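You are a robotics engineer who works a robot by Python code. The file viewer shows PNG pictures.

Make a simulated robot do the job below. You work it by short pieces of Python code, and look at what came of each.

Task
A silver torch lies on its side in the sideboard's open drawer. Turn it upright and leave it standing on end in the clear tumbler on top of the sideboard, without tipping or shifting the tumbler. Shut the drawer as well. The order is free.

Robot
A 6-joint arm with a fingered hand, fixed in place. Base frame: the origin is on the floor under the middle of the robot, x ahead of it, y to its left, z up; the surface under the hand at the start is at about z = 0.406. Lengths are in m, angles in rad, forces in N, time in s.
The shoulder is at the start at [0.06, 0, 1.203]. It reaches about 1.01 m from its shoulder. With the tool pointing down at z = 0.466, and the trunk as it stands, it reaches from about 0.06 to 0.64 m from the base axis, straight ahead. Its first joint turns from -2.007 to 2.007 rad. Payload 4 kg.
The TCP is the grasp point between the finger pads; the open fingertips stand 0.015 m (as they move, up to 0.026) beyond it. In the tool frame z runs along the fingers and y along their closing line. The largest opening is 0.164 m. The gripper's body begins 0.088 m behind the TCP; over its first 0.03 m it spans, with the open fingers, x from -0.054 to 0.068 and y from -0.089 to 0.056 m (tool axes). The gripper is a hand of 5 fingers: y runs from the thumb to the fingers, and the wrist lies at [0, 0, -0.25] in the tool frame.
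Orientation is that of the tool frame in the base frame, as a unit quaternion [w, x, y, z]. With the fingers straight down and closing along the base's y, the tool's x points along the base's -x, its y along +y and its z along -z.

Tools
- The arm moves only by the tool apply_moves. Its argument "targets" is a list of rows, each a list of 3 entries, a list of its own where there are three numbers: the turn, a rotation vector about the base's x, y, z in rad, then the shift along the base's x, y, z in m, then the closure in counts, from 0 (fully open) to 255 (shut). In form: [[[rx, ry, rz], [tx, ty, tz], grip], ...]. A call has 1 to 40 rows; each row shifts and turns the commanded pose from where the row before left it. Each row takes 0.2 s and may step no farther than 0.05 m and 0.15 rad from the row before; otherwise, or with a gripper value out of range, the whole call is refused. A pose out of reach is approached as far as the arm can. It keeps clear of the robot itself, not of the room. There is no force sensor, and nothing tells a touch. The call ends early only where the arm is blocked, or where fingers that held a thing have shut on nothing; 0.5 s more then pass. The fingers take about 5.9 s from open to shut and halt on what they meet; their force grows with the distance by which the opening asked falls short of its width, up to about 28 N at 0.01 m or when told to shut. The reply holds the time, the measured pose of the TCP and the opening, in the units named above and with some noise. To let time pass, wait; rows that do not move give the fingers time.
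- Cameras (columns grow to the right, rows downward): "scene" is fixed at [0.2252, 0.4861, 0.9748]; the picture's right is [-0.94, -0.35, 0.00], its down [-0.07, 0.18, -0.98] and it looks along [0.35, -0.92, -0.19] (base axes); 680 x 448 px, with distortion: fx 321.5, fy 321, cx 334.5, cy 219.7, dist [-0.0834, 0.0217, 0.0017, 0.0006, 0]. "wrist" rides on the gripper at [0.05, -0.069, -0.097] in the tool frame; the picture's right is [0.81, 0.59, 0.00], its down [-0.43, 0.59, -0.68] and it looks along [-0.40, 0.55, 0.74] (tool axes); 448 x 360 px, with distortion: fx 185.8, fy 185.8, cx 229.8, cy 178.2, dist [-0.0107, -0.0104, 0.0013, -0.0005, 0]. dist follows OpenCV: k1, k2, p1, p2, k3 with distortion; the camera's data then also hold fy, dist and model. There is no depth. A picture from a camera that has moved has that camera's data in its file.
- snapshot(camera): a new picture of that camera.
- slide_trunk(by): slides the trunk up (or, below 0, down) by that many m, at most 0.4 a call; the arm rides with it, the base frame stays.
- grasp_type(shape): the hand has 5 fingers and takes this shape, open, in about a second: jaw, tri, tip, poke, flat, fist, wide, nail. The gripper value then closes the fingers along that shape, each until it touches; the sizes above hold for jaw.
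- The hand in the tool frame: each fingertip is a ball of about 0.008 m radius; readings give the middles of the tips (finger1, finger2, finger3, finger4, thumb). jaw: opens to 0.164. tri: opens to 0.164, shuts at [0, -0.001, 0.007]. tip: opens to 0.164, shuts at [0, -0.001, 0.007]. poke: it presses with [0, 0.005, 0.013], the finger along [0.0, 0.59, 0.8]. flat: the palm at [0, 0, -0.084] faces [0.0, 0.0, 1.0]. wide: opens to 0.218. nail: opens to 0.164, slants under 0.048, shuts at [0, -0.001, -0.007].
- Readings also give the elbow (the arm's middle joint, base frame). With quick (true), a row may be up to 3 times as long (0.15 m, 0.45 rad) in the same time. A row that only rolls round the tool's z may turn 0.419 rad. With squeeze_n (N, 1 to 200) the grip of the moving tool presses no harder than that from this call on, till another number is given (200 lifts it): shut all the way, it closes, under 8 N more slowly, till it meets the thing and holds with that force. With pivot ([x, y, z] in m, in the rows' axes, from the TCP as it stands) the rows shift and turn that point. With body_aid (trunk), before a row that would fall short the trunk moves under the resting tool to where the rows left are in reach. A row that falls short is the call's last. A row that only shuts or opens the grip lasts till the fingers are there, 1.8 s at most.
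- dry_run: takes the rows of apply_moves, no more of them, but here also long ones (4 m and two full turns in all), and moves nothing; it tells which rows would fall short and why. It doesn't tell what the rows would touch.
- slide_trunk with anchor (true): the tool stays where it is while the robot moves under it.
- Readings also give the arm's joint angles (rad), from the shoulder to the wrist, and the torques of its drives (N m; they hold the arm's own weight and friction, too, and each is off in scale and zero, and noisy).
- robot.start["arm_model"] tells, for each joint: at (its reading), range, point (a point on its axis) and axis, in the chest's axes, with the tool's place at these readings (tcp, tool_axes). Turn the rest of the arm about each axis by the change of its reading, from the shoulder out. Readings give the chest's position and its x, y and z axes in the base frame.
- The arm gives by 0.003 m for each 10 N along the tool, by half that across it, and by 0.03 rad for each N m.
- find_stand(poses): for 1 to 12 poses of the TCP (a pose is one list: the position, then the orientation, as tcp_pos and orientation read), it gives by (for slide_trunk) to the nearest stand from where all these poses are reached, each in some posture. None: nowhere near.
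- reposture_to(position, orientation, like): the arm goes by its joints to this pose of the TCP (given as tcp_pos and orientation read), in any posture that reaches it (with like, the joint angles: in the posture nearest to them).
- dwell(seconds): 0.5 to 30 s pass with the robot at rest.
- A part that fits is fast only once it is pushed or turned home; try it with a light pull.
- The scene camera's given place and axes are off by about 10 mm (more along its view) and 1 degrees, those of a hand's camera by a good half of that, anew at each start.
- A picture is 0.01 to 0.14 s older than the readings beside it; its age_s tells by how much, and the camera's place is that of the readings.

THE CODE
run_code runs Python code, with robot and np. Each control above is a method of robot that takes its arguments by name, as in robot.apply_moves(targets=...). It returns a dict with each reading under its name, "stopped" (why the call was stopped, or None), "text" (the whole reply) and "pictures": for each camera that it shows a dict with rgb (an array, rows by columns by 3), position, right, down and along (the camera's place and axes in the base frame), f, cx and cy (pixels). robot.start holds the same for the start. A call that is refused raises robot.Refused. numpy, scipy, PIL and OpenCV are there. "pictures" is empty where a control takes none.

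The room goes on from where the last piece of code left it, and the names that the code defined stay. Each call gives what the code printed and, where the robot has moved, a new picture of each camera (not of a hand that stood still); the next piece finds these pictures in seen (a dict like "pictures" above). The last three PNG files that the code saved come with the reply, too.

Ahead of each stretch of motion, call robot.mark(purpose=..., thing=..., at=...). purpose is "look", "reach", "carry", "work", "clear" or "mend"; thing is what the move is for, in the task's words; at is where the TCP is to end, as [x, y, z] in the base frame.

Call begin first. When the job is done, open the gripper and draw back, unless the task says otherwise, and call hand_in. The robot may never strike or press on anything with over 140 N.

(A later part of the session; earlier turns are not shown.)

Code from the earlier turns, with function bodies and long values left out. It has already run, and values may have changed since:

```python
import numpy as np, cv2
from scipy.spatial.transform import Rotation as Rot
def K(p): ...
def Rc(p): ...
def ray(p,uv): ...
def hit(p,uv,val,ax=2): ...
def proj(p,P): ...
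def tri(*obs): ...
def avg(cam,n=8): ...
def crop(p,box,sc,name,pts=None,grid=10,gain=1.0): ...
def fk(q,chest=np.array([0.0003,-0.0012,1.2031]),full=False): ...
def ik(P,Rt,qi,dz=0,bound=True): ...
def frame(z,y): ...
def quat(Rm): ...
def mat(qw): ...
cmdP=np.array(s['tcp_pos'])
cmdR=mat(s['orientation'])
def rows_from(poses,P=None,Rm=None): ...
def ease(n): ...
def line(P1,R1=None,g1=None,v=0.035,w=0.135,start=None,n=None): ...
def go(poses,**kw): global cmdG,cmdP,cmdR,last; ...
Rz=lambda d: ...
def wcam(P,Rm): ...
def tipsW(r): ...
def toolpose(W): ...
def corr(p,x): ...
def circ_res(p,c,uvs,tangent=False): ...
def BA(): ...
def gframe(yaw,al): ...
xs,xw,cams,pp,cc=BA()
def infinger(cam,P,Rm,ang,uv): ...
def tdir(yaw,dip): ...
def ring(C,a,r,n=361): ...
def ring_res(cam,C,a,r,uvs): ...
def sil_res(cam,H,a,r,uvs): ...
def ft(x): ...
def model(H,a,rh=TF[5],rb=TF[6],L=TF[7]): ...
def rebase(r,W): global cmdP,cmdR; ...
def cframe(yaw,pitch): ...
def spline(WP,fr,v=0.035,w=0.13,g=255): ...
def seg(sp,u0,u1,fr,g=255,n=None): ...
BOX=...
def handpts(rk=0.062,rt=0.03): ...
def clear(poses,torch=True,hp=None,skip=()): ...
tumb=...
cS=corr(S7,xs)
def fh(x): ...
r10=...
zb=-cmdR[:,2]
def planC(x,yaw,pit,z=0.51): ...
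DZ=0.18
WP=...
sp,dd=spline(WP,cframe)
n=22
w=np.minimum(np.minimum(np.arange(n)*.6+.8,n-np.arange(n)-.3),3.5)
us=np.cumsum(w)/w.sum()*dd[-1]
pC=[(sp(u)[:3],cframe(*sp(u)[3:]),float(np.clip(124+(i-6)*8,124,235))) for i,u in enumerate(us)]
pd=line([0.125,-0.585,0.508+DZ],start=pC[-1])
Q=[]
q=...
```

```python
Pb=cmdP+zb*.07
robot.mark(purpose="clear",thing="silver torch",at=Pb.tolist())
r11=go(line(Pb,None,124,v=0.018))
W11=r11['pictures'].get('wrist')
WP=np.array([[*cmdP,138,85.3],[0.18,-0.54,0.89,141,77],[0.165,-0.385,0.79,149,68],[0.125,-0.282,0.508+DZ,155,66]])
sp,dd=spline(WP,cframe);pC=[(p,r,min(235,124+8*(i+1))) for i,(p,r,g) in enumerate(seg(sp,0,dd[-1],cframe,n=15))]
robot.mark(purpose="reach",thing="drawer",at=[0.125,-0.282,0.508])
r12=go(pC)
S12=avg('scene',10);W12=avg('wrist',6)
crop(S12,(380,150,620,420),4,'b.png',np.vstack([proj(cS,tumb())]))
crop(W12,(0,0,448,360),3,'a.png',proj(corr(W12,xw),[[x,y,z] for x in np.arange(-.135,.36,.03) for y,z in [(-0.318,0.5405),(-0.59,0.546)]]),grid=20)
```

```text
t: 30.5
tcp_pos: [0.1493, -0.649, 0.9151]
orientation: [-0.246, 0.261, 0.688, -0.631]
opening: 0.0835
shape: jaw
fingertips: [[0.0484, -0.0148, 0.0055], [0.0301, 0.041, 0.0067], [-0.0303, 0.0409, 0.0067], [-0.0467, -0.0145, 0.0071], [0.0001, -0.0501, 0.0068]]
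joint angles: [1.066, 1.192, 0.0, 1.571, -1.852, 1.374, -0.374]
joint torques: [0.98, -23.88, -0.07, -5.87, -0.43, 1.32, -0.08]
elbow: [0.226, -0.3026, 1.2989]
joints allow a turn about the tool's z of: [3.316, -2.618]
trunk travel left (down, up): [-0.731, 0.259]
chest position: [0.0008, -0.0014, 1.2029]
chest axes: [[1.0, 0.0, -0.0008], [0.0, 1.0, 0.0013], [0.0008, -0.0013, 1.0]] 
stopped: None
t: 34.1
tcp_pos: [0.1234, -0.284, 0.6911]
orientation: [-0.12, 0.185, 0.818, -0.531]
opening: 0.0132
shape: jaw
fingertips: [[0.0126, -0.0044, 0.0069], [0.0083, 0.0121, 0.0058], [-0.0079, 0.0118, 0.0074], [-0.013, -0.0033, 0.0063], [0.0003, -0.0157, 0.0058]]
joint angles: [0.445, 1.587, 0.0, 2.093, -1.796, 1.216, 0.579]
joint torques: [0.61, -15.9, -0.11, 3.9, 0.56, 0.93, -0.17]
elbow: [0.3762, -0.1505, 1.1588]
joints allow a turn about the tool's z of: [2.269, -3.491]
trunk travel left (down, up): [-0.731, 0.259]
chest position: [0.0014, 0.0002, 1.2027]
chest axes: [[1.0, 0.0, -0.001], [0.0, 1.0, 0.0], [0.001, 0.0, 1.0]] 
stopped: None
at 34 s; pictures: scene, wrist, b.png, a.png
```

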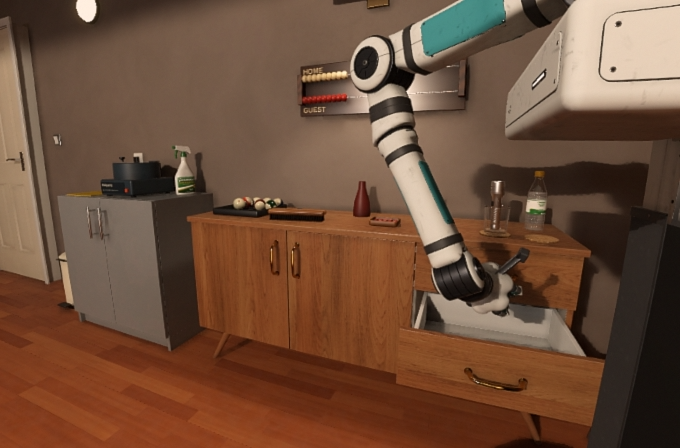

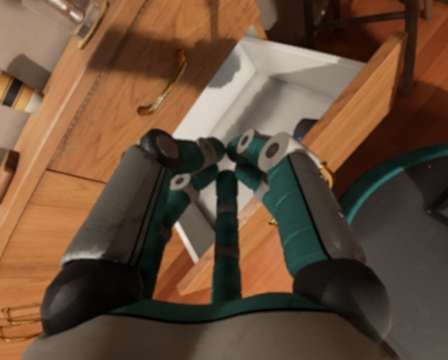

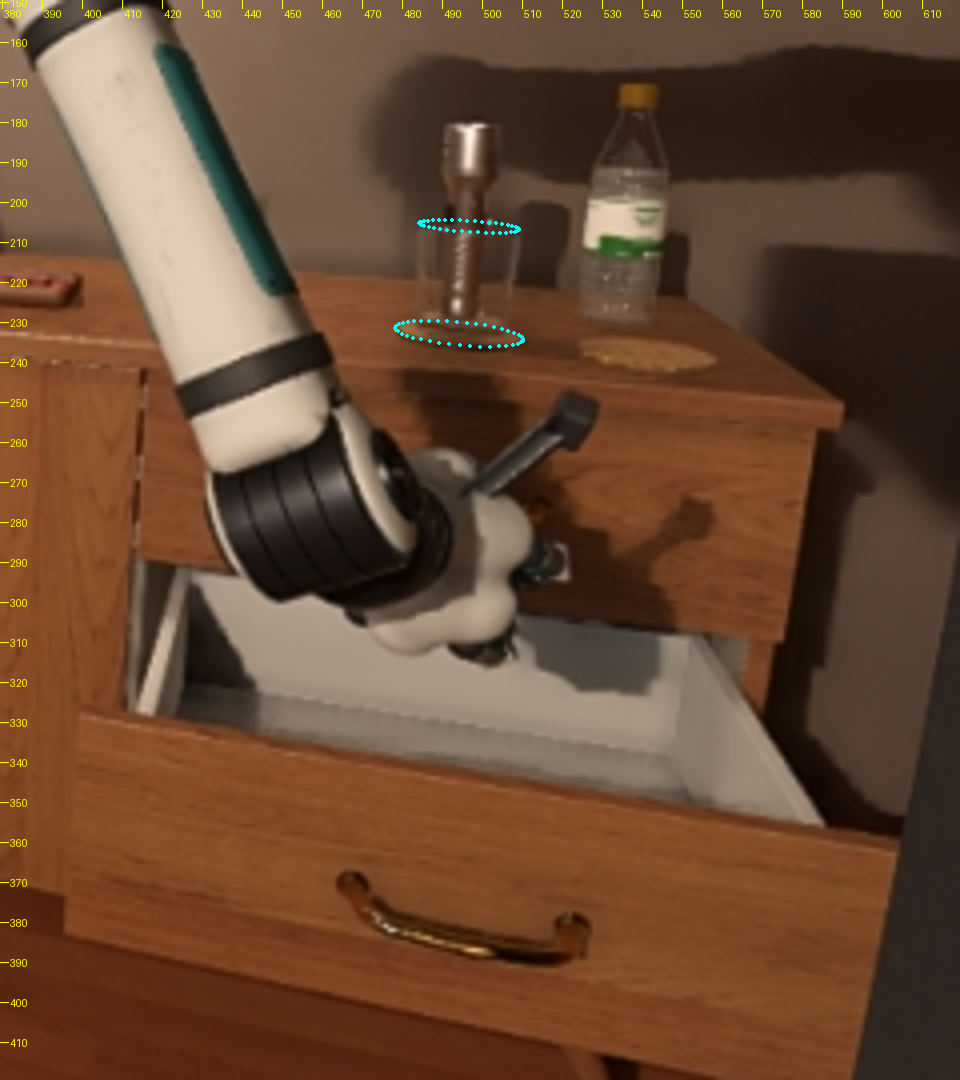

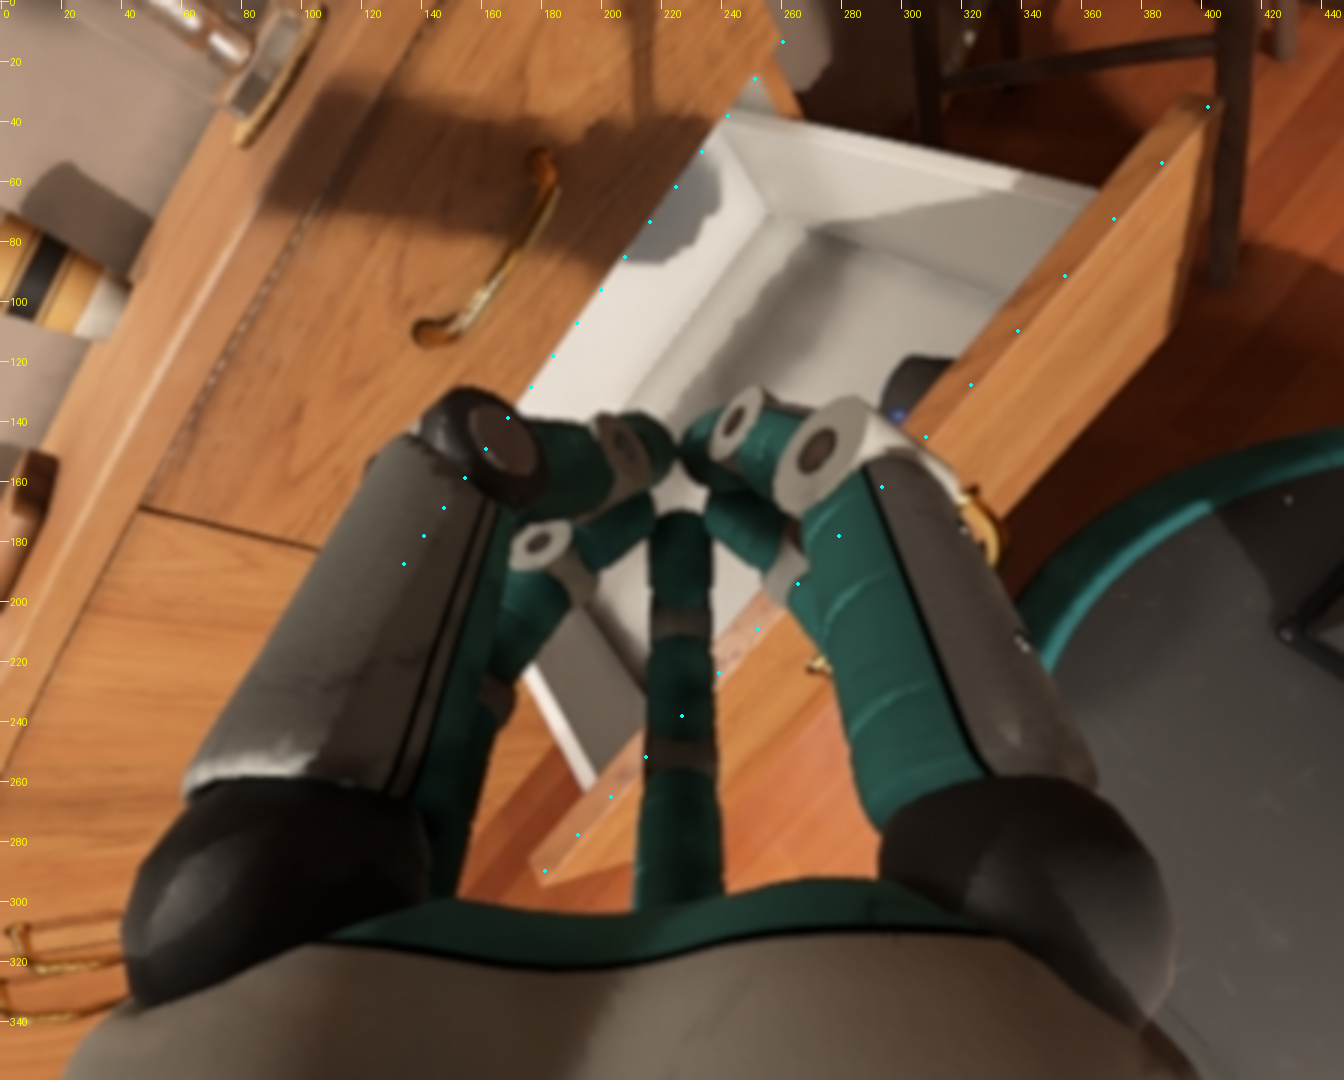

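```python
r13=robot.slide_trunk(by=-DZ);print(r13['text'])
W13=avg('wrist',4);S13=avg('scene',8);rebase(r13,W13);print(cmdP,tipsW(r13))
print(robot.dry_run(targets=rows_from(line([cmdP[0],-0.58,cmdP[2]])))['text'])
crop(S13,(380,270,620,430),5,'b.png')
```

```text
t: 37.1
tcp_pos: [0.1235, -0.2832, 0.5096]
orientation: [-0.117, 0.181, 0.818, -0.533]
opening: 0.0133
shape: jaw
fingertips: [[0.0126, -0.0044, 0.0069], [0.0075, 0.0121, 0.0067], [-0.0079, 0.0118, 0.0074], [-0.013, -0.0033, 0.0063], [0.0003, -0.0157, 0.0058]]
joint angles: [0.447, 1.581, 0.0, 2.103, -1.806, 1.222, 0.581]
joint torques: [0.54, -14.92, -0.18, 3.35, 0.7, 0.96, -0.09]
elbow: [0.3775, -0.1523, 0.9764]
trunk travel left (down, up): [-0.551, 0.439]
chest position: [0.0005, -0.0004, 1.0201]
chest axes: [[1.0, 0.0, -0.001], [0.0, 1.0, 0.0], [0.001, 0.0, 1.0]]
[ 0.1244 -0.2834  0.5095] [[ 0.1087 -0.2852  0.5108]
 [ 0.1162 -0.2812  0.4958]
 [ 0.1298 -0.2883  0.4958]
 [ 0.1323 -0.2951  0.5101]
 [ 0.1183 -0.2936  0.5216]]
every row is in reach
fingertips at the last pose, as now bent (base frame): [[0.108, -0.583, 0.509], [0.116, -0.579, 0.495], [0.13, -0.586, 0.495], [0.132, -0.593, 0.51], [0.119, -0.592, 0.52]]
at 37 s; pictures: scene, wrist, b.png
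```

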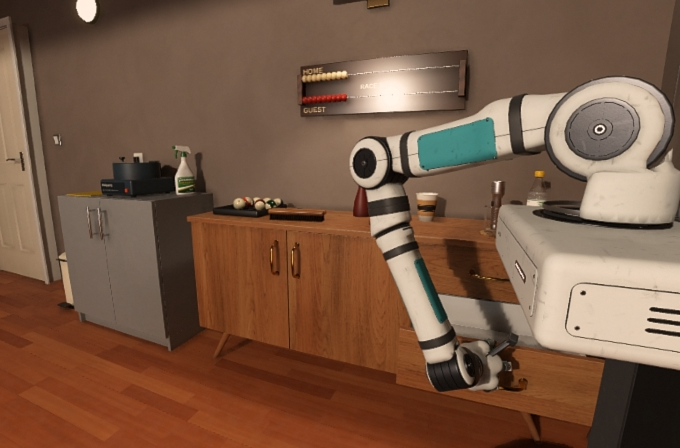

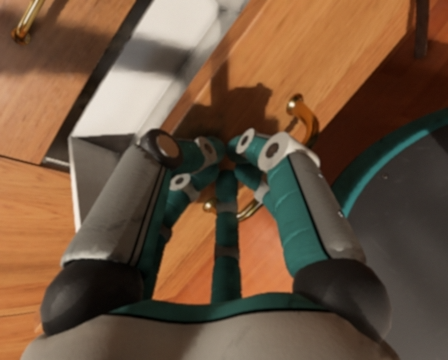

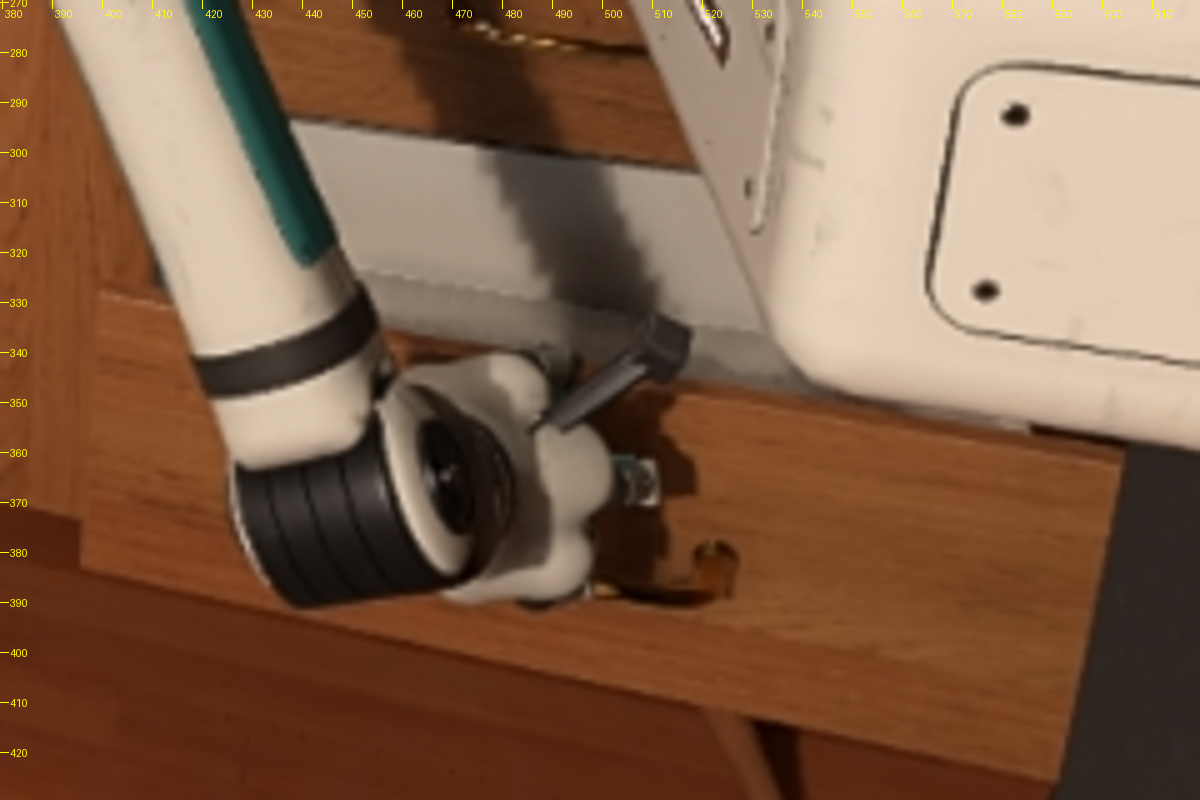

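```python
steps=np.r_[0.004,0.006,0.006,0.008,0.012,np.full(12,0.017),0.013,0.009,0.006,0.003]
Pa=cmdP.copy();Pe=np.array([Pa[0]+0.0015,-0.556,0.508])
pD=[(Pa+(Pe-Pa)*u,cmdR,235) for u in np.cumsum(steps)/steps.sum()]
print(clear(pD,False,handpts(0.05,0.015),skip=('front','dh')))
robot.mark(purpose="work",thing="drawer",at=[0.126,-0.571,0.508])
r14=go(pD)
W14=avg('wrist',8);S14=avg('scene',8);c14=corr(W14,xw);print(toolpose(W14)[0])
crop(S14,(380,170,560,400),5,'b.png')
crop(W14,(0,0,448,360),3,'a.png',proj(c14,[[x,-0.59+(x-.1)*.006,0.546] for x in np.arange(-.135,.36,.02)]),grid=20)
```

```text
{'cab': (0.027, 20), 'top': (0.125, 20), 'handle': (0.038, 20), 'tumb': (0.194, 20), 'bottle': (0.308, 20), 'cup': (0.326, 20)}
t: 41.7
tcp_pos: [0.1235, -0.5509, 0.5076]
orientation: [-0.12, 0.182, 0.818, -0.532]
opening: 0.0133
shape: jaw
fingertips: [[0.0144, -0.0039, 0.0064], [0.0075, 0.0121, 0.0067], [-0.0087, 0.012, 0.0058], [-0.0145, -0.0049, 0.0069], [0.0001, -0.0146, 0.0075]]
joint angles: [1.134, 1.477, 0.0, 1.7, -2.279, 1.176, 0.028]
joint torques: [1.07, -26.79, -0.68, -7.13, -1.51, 1.77, 0.0]
elbow: [0.2114, -0.3207, 1.0161]
joints allow a turn about the tool's z of: [2.967, -2.967]
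trunk travel left (down, up): [-0.551, 0.439]
chest position: [0.0003, 0.0001, 1.0201]
chest axes: [[1.0, -0.0001, -0.0004], [0.0001, 1.0, 0.0003], [0.0004, -0.0003, 1.0]] 
stopped: None
[ 0.1246 -0.5508  0.5092]
at 42 s; pictures: scene, wrist, b.png, a.png
```

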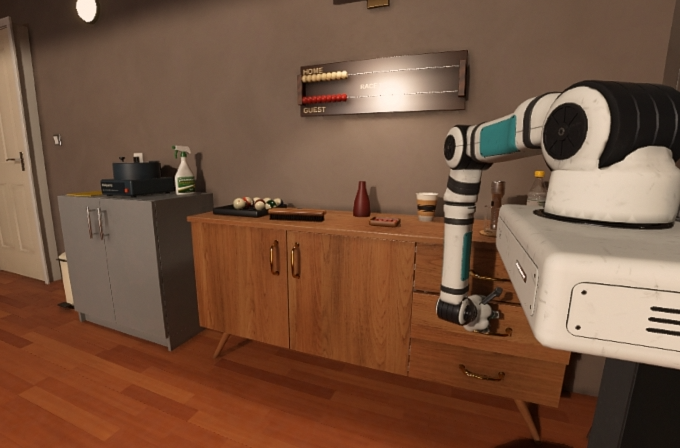

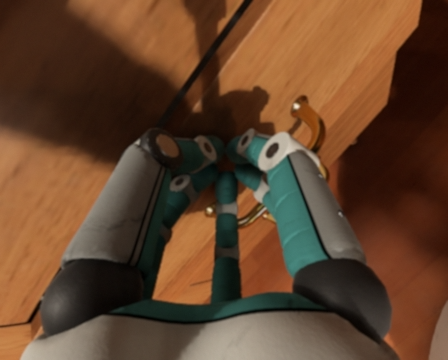

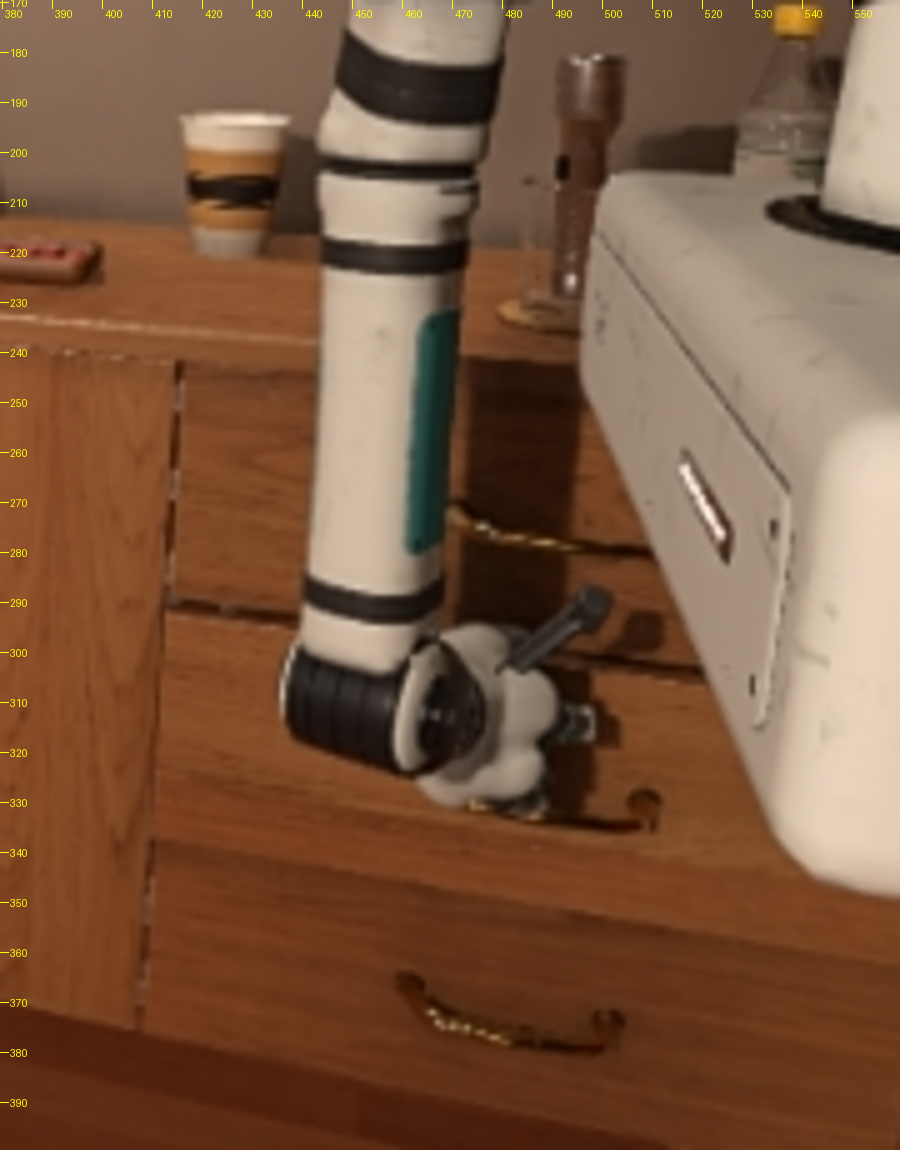

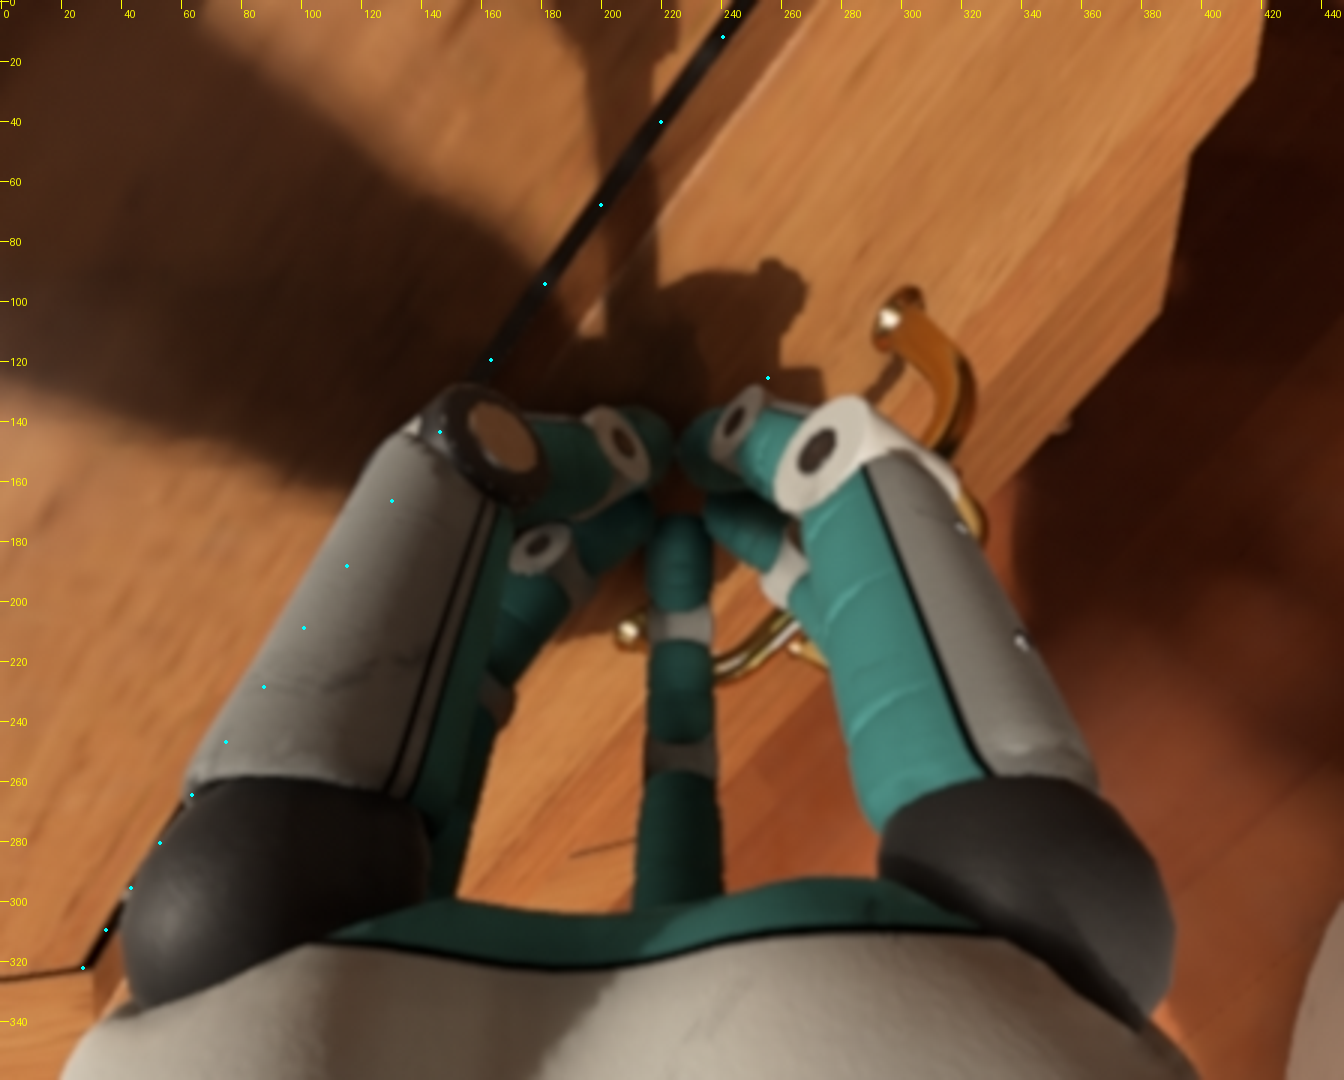

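```python
e1=hit(c14,(240,43),0.5415);e2=hit(c14,(220,32),0.5455);print(e1,e2,'gap',e1[1]-e2[1])
gap=float(np.clip(e1[1]-e2[1],0.015,0.023))
steps=np.array([3,4,4,4,3,2,1.5,1]);Pa=cmdP.copy()
r15=go([(Pa+np.array([0,-(gap+0.002),0])*u,cmdR,235) for u in np.cumsum(steps)/steps.sum()])
W15=avg('wrist',8);S15=avg('scene',8);c15=corr(W15,xw);print(toolpose(W15)[0])
crop(S15,(380,170,560,400),5,'b.png')
crop(W15,(0,0,448,360),3,'a.png',grid=20,gain=1.2)
```

```text
[ 0.0603 -0.5781  0.5415] [ 0.0596 -0.5968  0.5455] gap 0.018659673765743734
t: 43.6
tcp_pos: [0.1248, -0.5712, 0.5079]
orientation: [-0.118, 0.179, 0.819, -0.533]
opening: 0.0126
shape: jaw
fingertips: [[0.0144, -0.0039, 0.0064], [0.0075, 0.0121, 0.0067], [-0.0087, 0.012, 0.0058], [-0.0139, -0.0035, 0.0069], [0.0001, -0.0145, 0.0069]]
joint angles: [1.157, 1.482, 0.0, 1.651, -2.29, 1.147, -0.009]
joint torques: [1.61, -25.96, -0.23, -7.42, -0.89, 1.69, -0.04]
elbow: [0.2029, -0.3228, 1.0139]
joints allow a turn about the tool's z of: [2.967, -2.967]
trunk travel left (down, up): [-0.551, 0.439]
chest position: [0.0004, 0.0001, 1.0201]
chest axes: [[1.0, 0.0003, -0.0005], [-0.0003, 1.0, 0.0003], [0.0005, -0.0003, 1.0]] 
stopped: None
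[ 0.1252 -0.5697  0.5082]
at 44 s; pictures: scene, wrist, b.png, a.png
```

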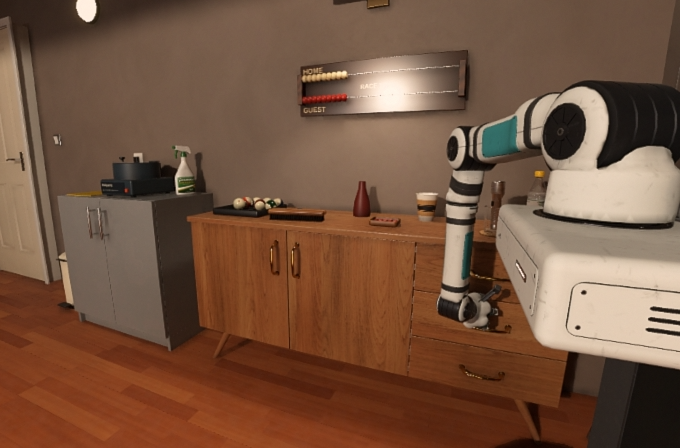

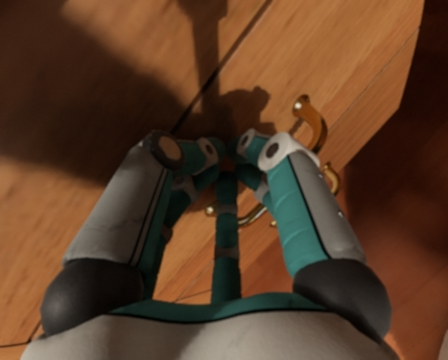

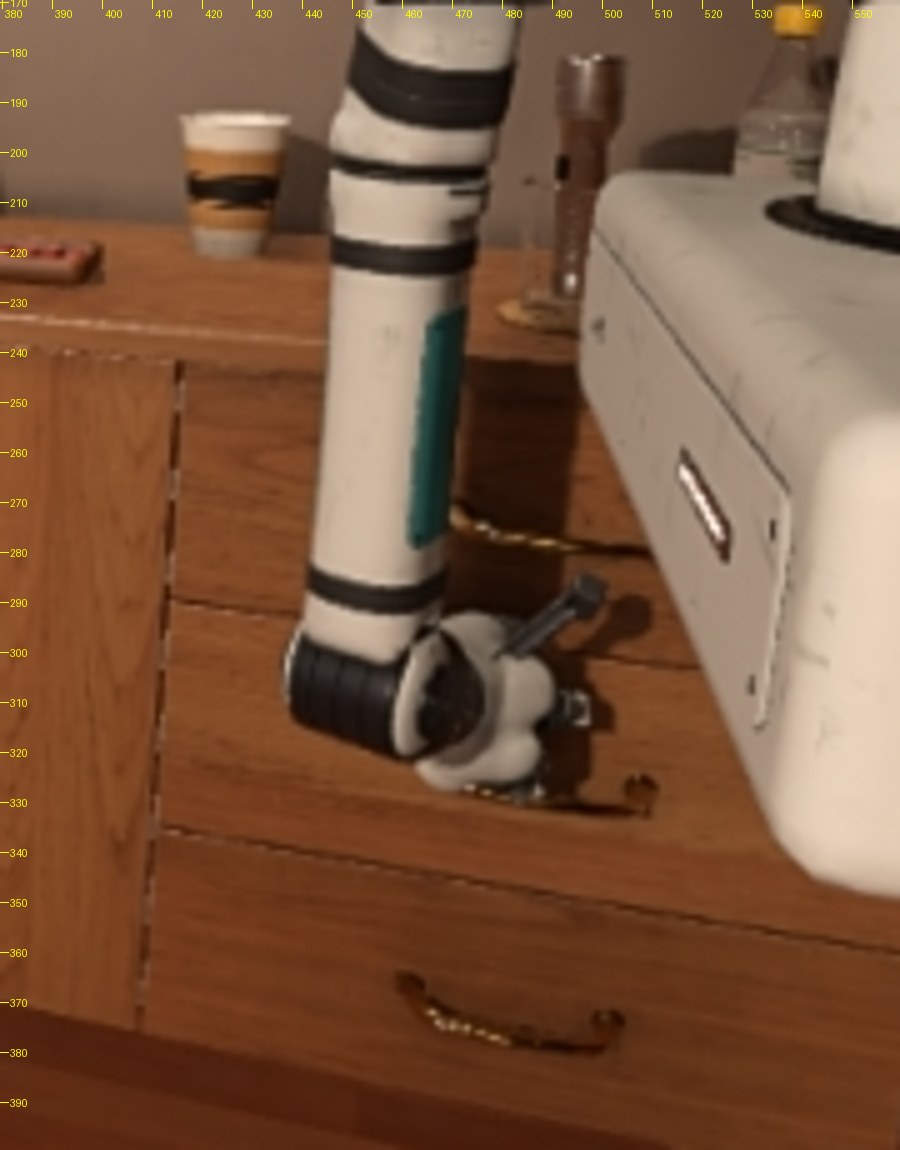

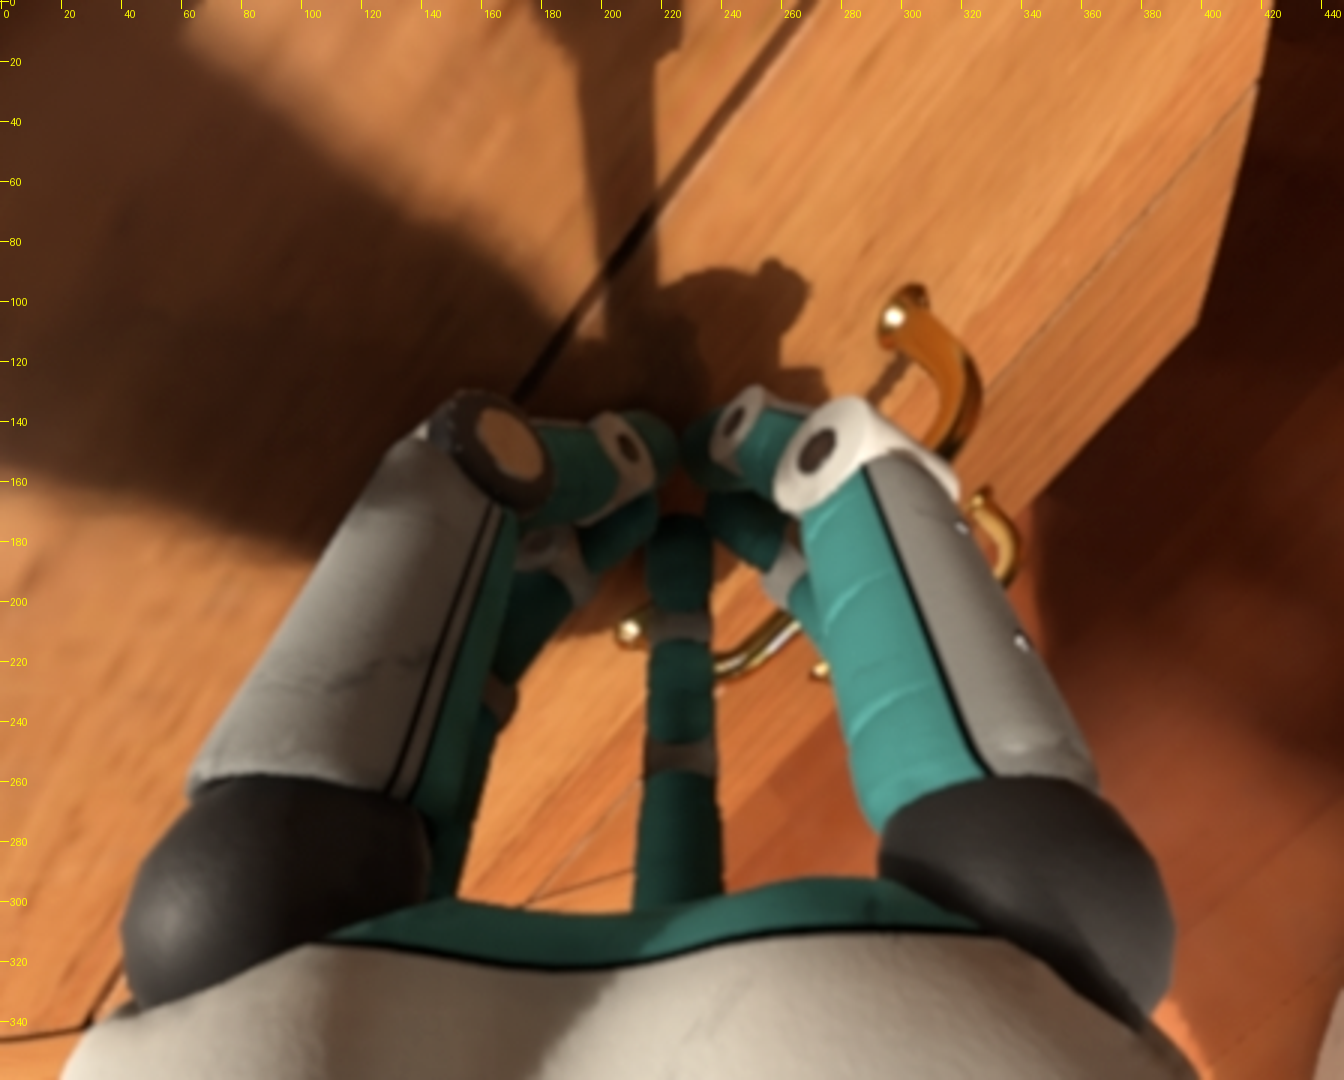

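```python
g=W15['rgb'].astype(float)[:,:,0]
E=[]
for v in range(0,100,4):
    row=g[v,385:440];hi=np.median(row[:8]);lo=np.median(row[-8:]);th=(hi+lo)/2;i=np.where(row>th)[0].max();u=385+i+(row[i]-th)/(row[i]-row[i+1])
    E.append([v,u,*hit(c15,(u,v),-0.135,0)[1:]])
print(np.array(E))
crop(W15,(370,0,448,115),9,'a.png')
```

```text
[[  0.     423.9528  -0.5915   0.4086]
 [  4.     423.316   -0.5915   0.4037]
 [  8.     422.7963  -0.5914   0.3988]
 [ 12.     422.0153  -0.5915   0.3938]
 [ 16.     421.2704  -0.5915   0.3887]
 [ 20.     420.5     -0.5915   0.3835]
 [ 24.     419.5815  -0.5916   0.3781]
 [ 28.     418.275   -0.5921   0.3725]
 [ 32.     417.936   -0.5915   0.3669]
 [ 36.     417.1056  -0.5914   0.3611]
 [ 40.     416.1489  -0.5914   0.3551]
 [ 44.     415.2391  -0.5913   0.3489]
 [ 48.     414.2292  -0.5914   0.3425]
 [ 52.     413.25    -0.5913   0.3358]
 [ 56.     412.2446  -0.5913   0.3289]
 [ 60.     411.2784  -0.5912   0.3217]
 [ 64.     410.5255  -0.5908   0.3144]
 [ 68.     409.301   -0.591    0.3066]
 [ 72.     408.266   -0.5909   0.2985]
 [ 76.     407.2228  -0.5908   0.29  ]
 [ 80.     406.087   -0.5907   0.2812]
 [ 84.     405.0707  -0.5906   0.272 ]
 [ 88.     403.8125  -0.5907   0.2621]
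 [ 92.     402.7111  -0.5906   0.252 ]
 [ 96.     401.7135  -0.5903   0.2414]]
at 44 s; pictures: a.png
```

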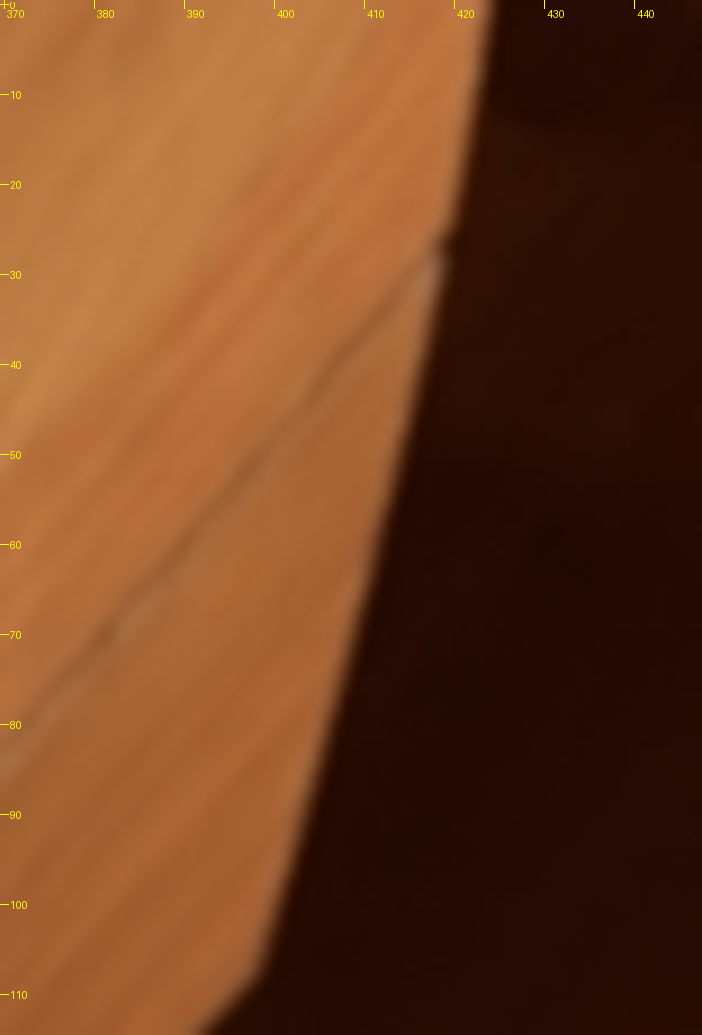

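```python
Pf=np.array([0.16,-0.36,0.62])
pE=line(Pf,None,235,n=20)
pE=[(p,r,max(0,235-8.5*max(0,i-3))) for i,(p,r,g) in enumerate(pE)]
pE+= [(Pf,cmdR,45),(Pf,cmdR,0)]
BOX['dh']=([0.035,-0.6,0.445],[0.18,-0.543,0.46])
print(clear(pE[:7],False,handpts(0.055,0.025),skip=('front',)),clear(pE[7:],False,handpts(0.075,0.06),skip=('front',)))
d=robot.dry_run(targets=rows_from(pE))['text'];print(d)
if d.startswith('every row'):
    robot.mark(purpose="clear",thing="drawer",at=Pf.tolist())
    r16=go(pE)
    W16=avg('wrist',8);S16=avg('scene',12)
    crop(S16,(380,170,580,410),5,'b.png')
    crop(S16,(465,170,525,242),14,'a.png',proj(cS,tumb()),gain=1.5)
    crop(W16,(0,0,448,360),3,'c.png',grid=20,gain=1.1)
```

```text
{'cab': (0.007, 0), 'top': (0.112, 0), 'handle': (0.018, 3), 'tumb': (0.179, 0), 'bottle': (0.291, 0), 'cup': (0.309, 0), 'dh': (0.012, 0)} {'cab': (0.053, 0), 'top': (0.11, 0), 'handle': (0.02, 0), 'tumb': (0.188, 0), 'bottle': (0.312, 0), 'cup': (0.331, 0), 'dh': (0.058, 0)}
every row is in reach
fingertips at the last pose, as now bent (base frame): [[0.144, -0.362, 0.62], [0.152, -0.359, 0.606], [0.168, -0.365, 0.606], [0.168, -0.374, 0.62], [0.155, -0.372, 0.629]]
t: 50.7
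tcp_pos: [0.1602, -0.3603, 0.6207]
orientation: [-0.118, 0.182, 0.819, -0.532]
opening: 0.1641
shape: jaw
fingertips: [[0.0856, -0.028, 0.0079], [0.0532, 0.0728, 0.0067], [-0.0532, 0.0728, 0.007], [-0.0848, -0.0267, 0.0074], [-0.0002, -0.0905, 0.0071]]
joint angles: [0.665, 1.182, 0.0, 2.286, -1.922, 1.248, 0.335]
joint torques: [0.4, -16.57, -0.24, 0.72, 0.25, 1.27, -0.06]
elbow: [0.3307, -0.2113, 1.1184]
joints allow a turn about the tool's z of: [2.618, -3.316]
trunk travel left (down, up): [-0.551, 0.439]
chest position: [0.0008, 0.0, 1.0201]
chest axes: [[1.0, 0.0, -0.0009], [0.0, 1.0, 0.0004], [0.0009, -0.0004, 1.0]] 
stopped: None
at 51 s; pictures: scene, wrist, b.png, a.png, c.png
```

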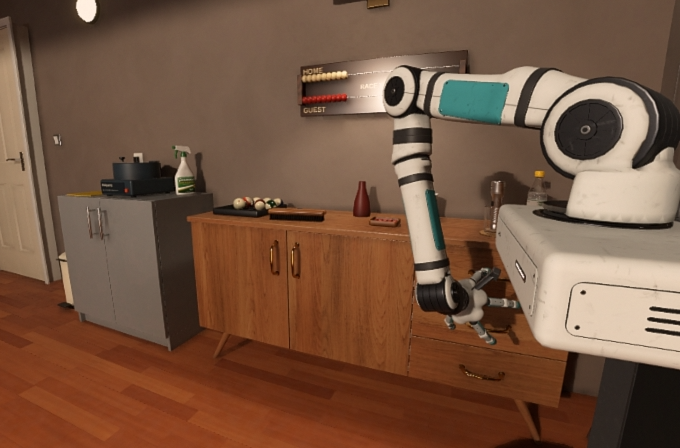

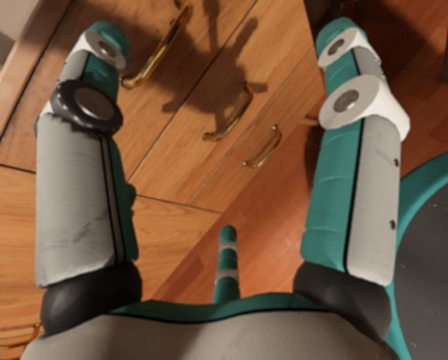

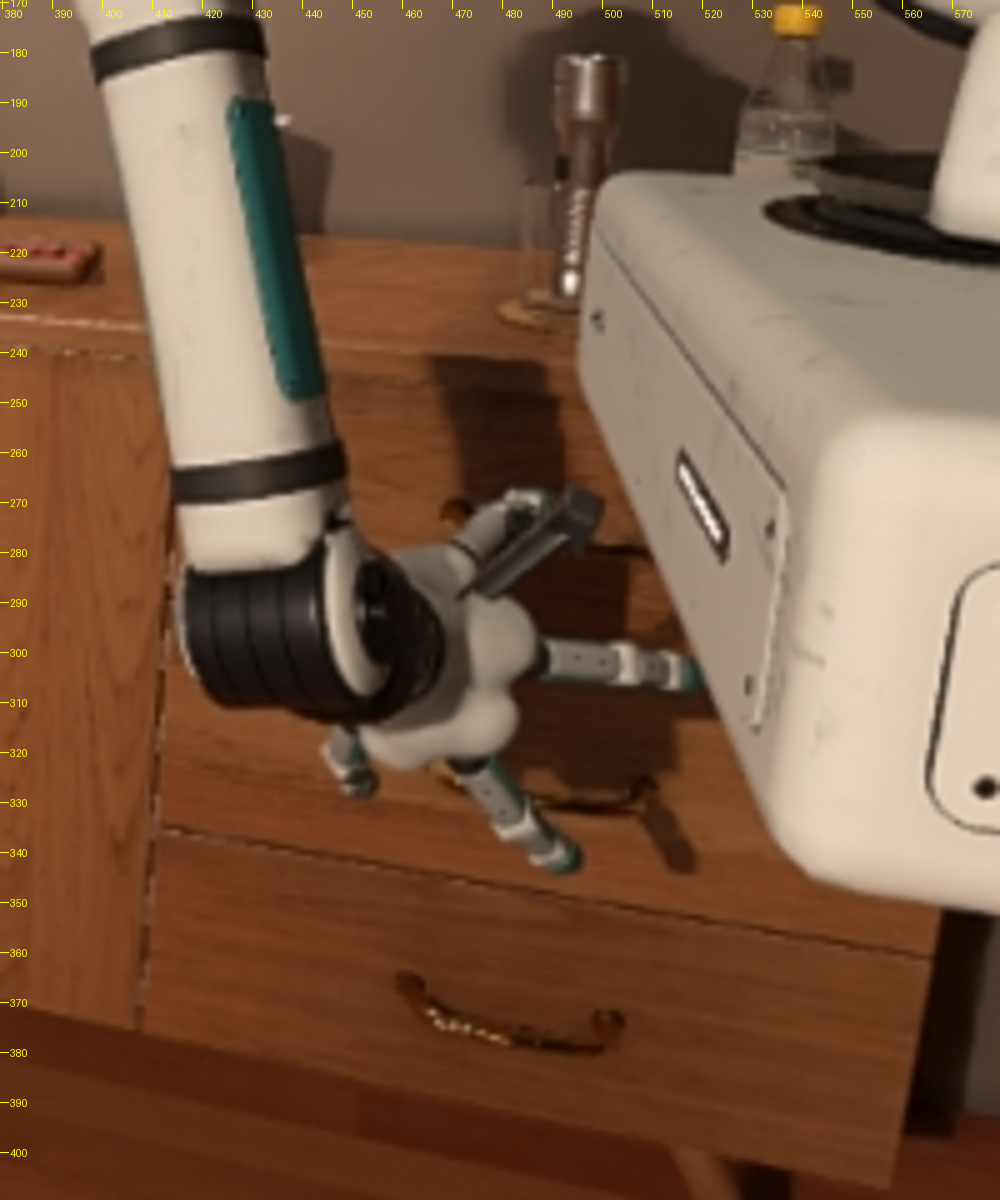

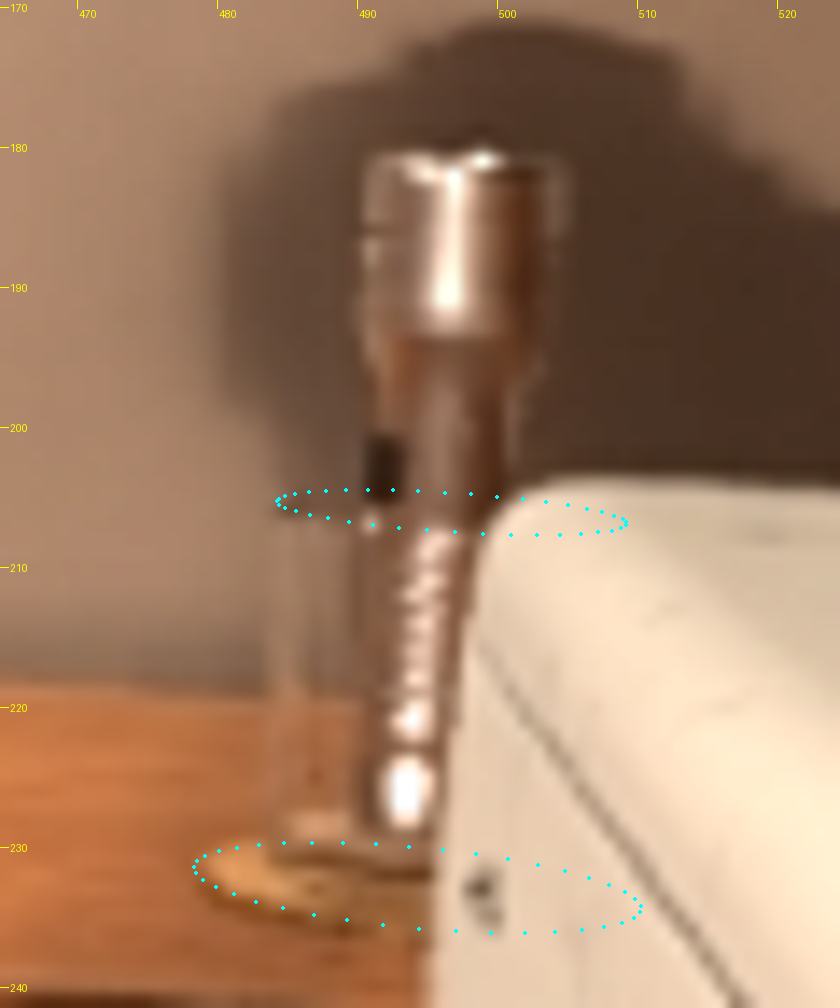

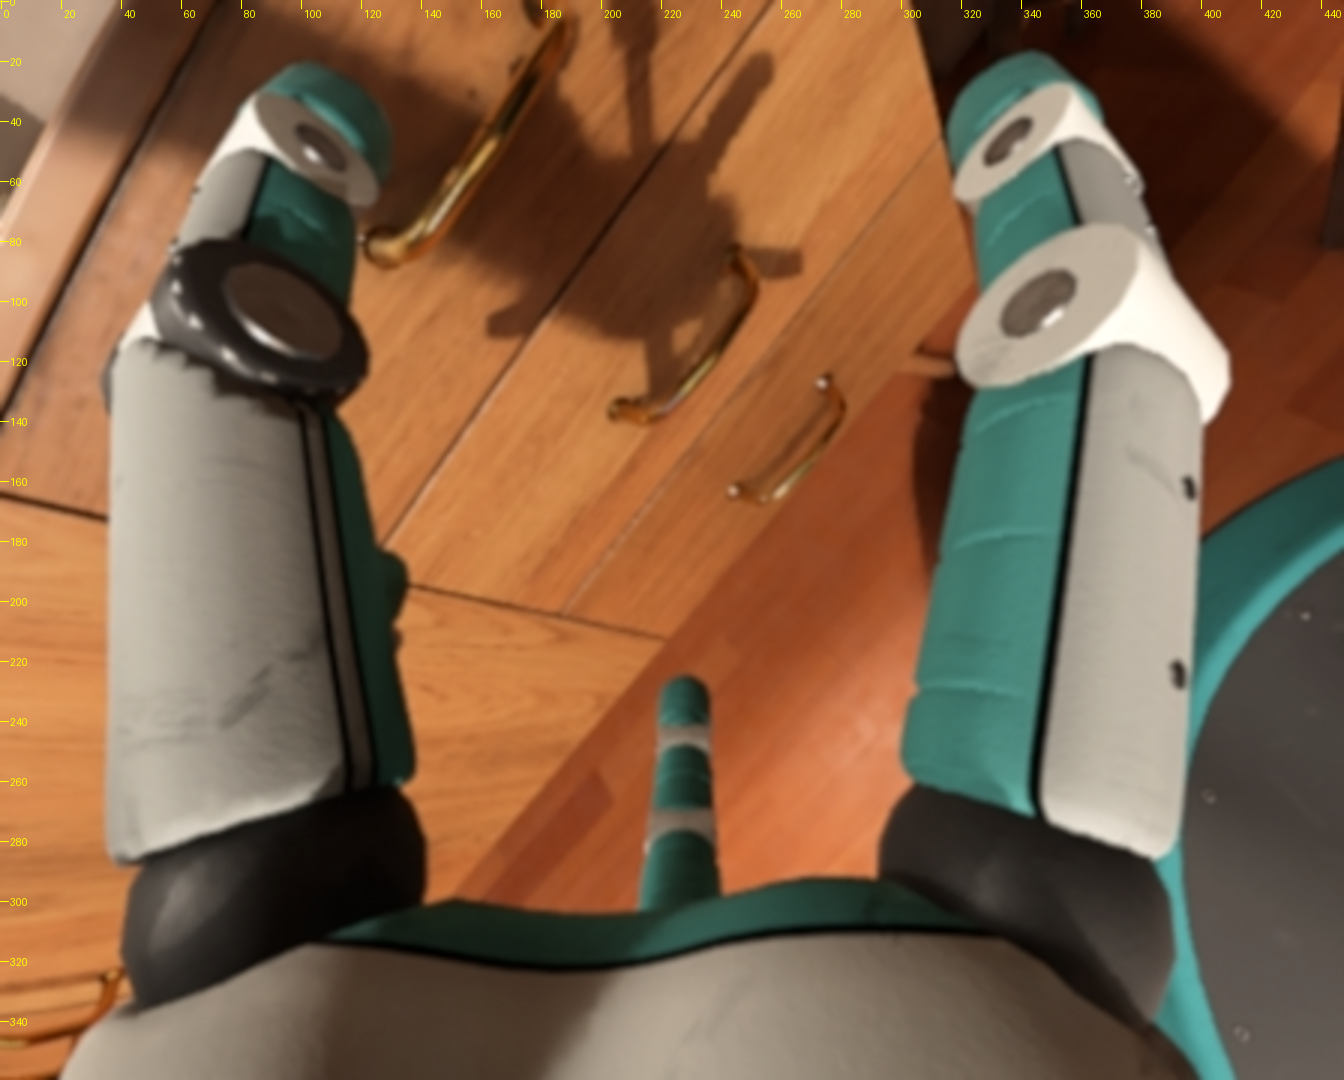

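Request:
hand_in()

```text
Handed in.
```

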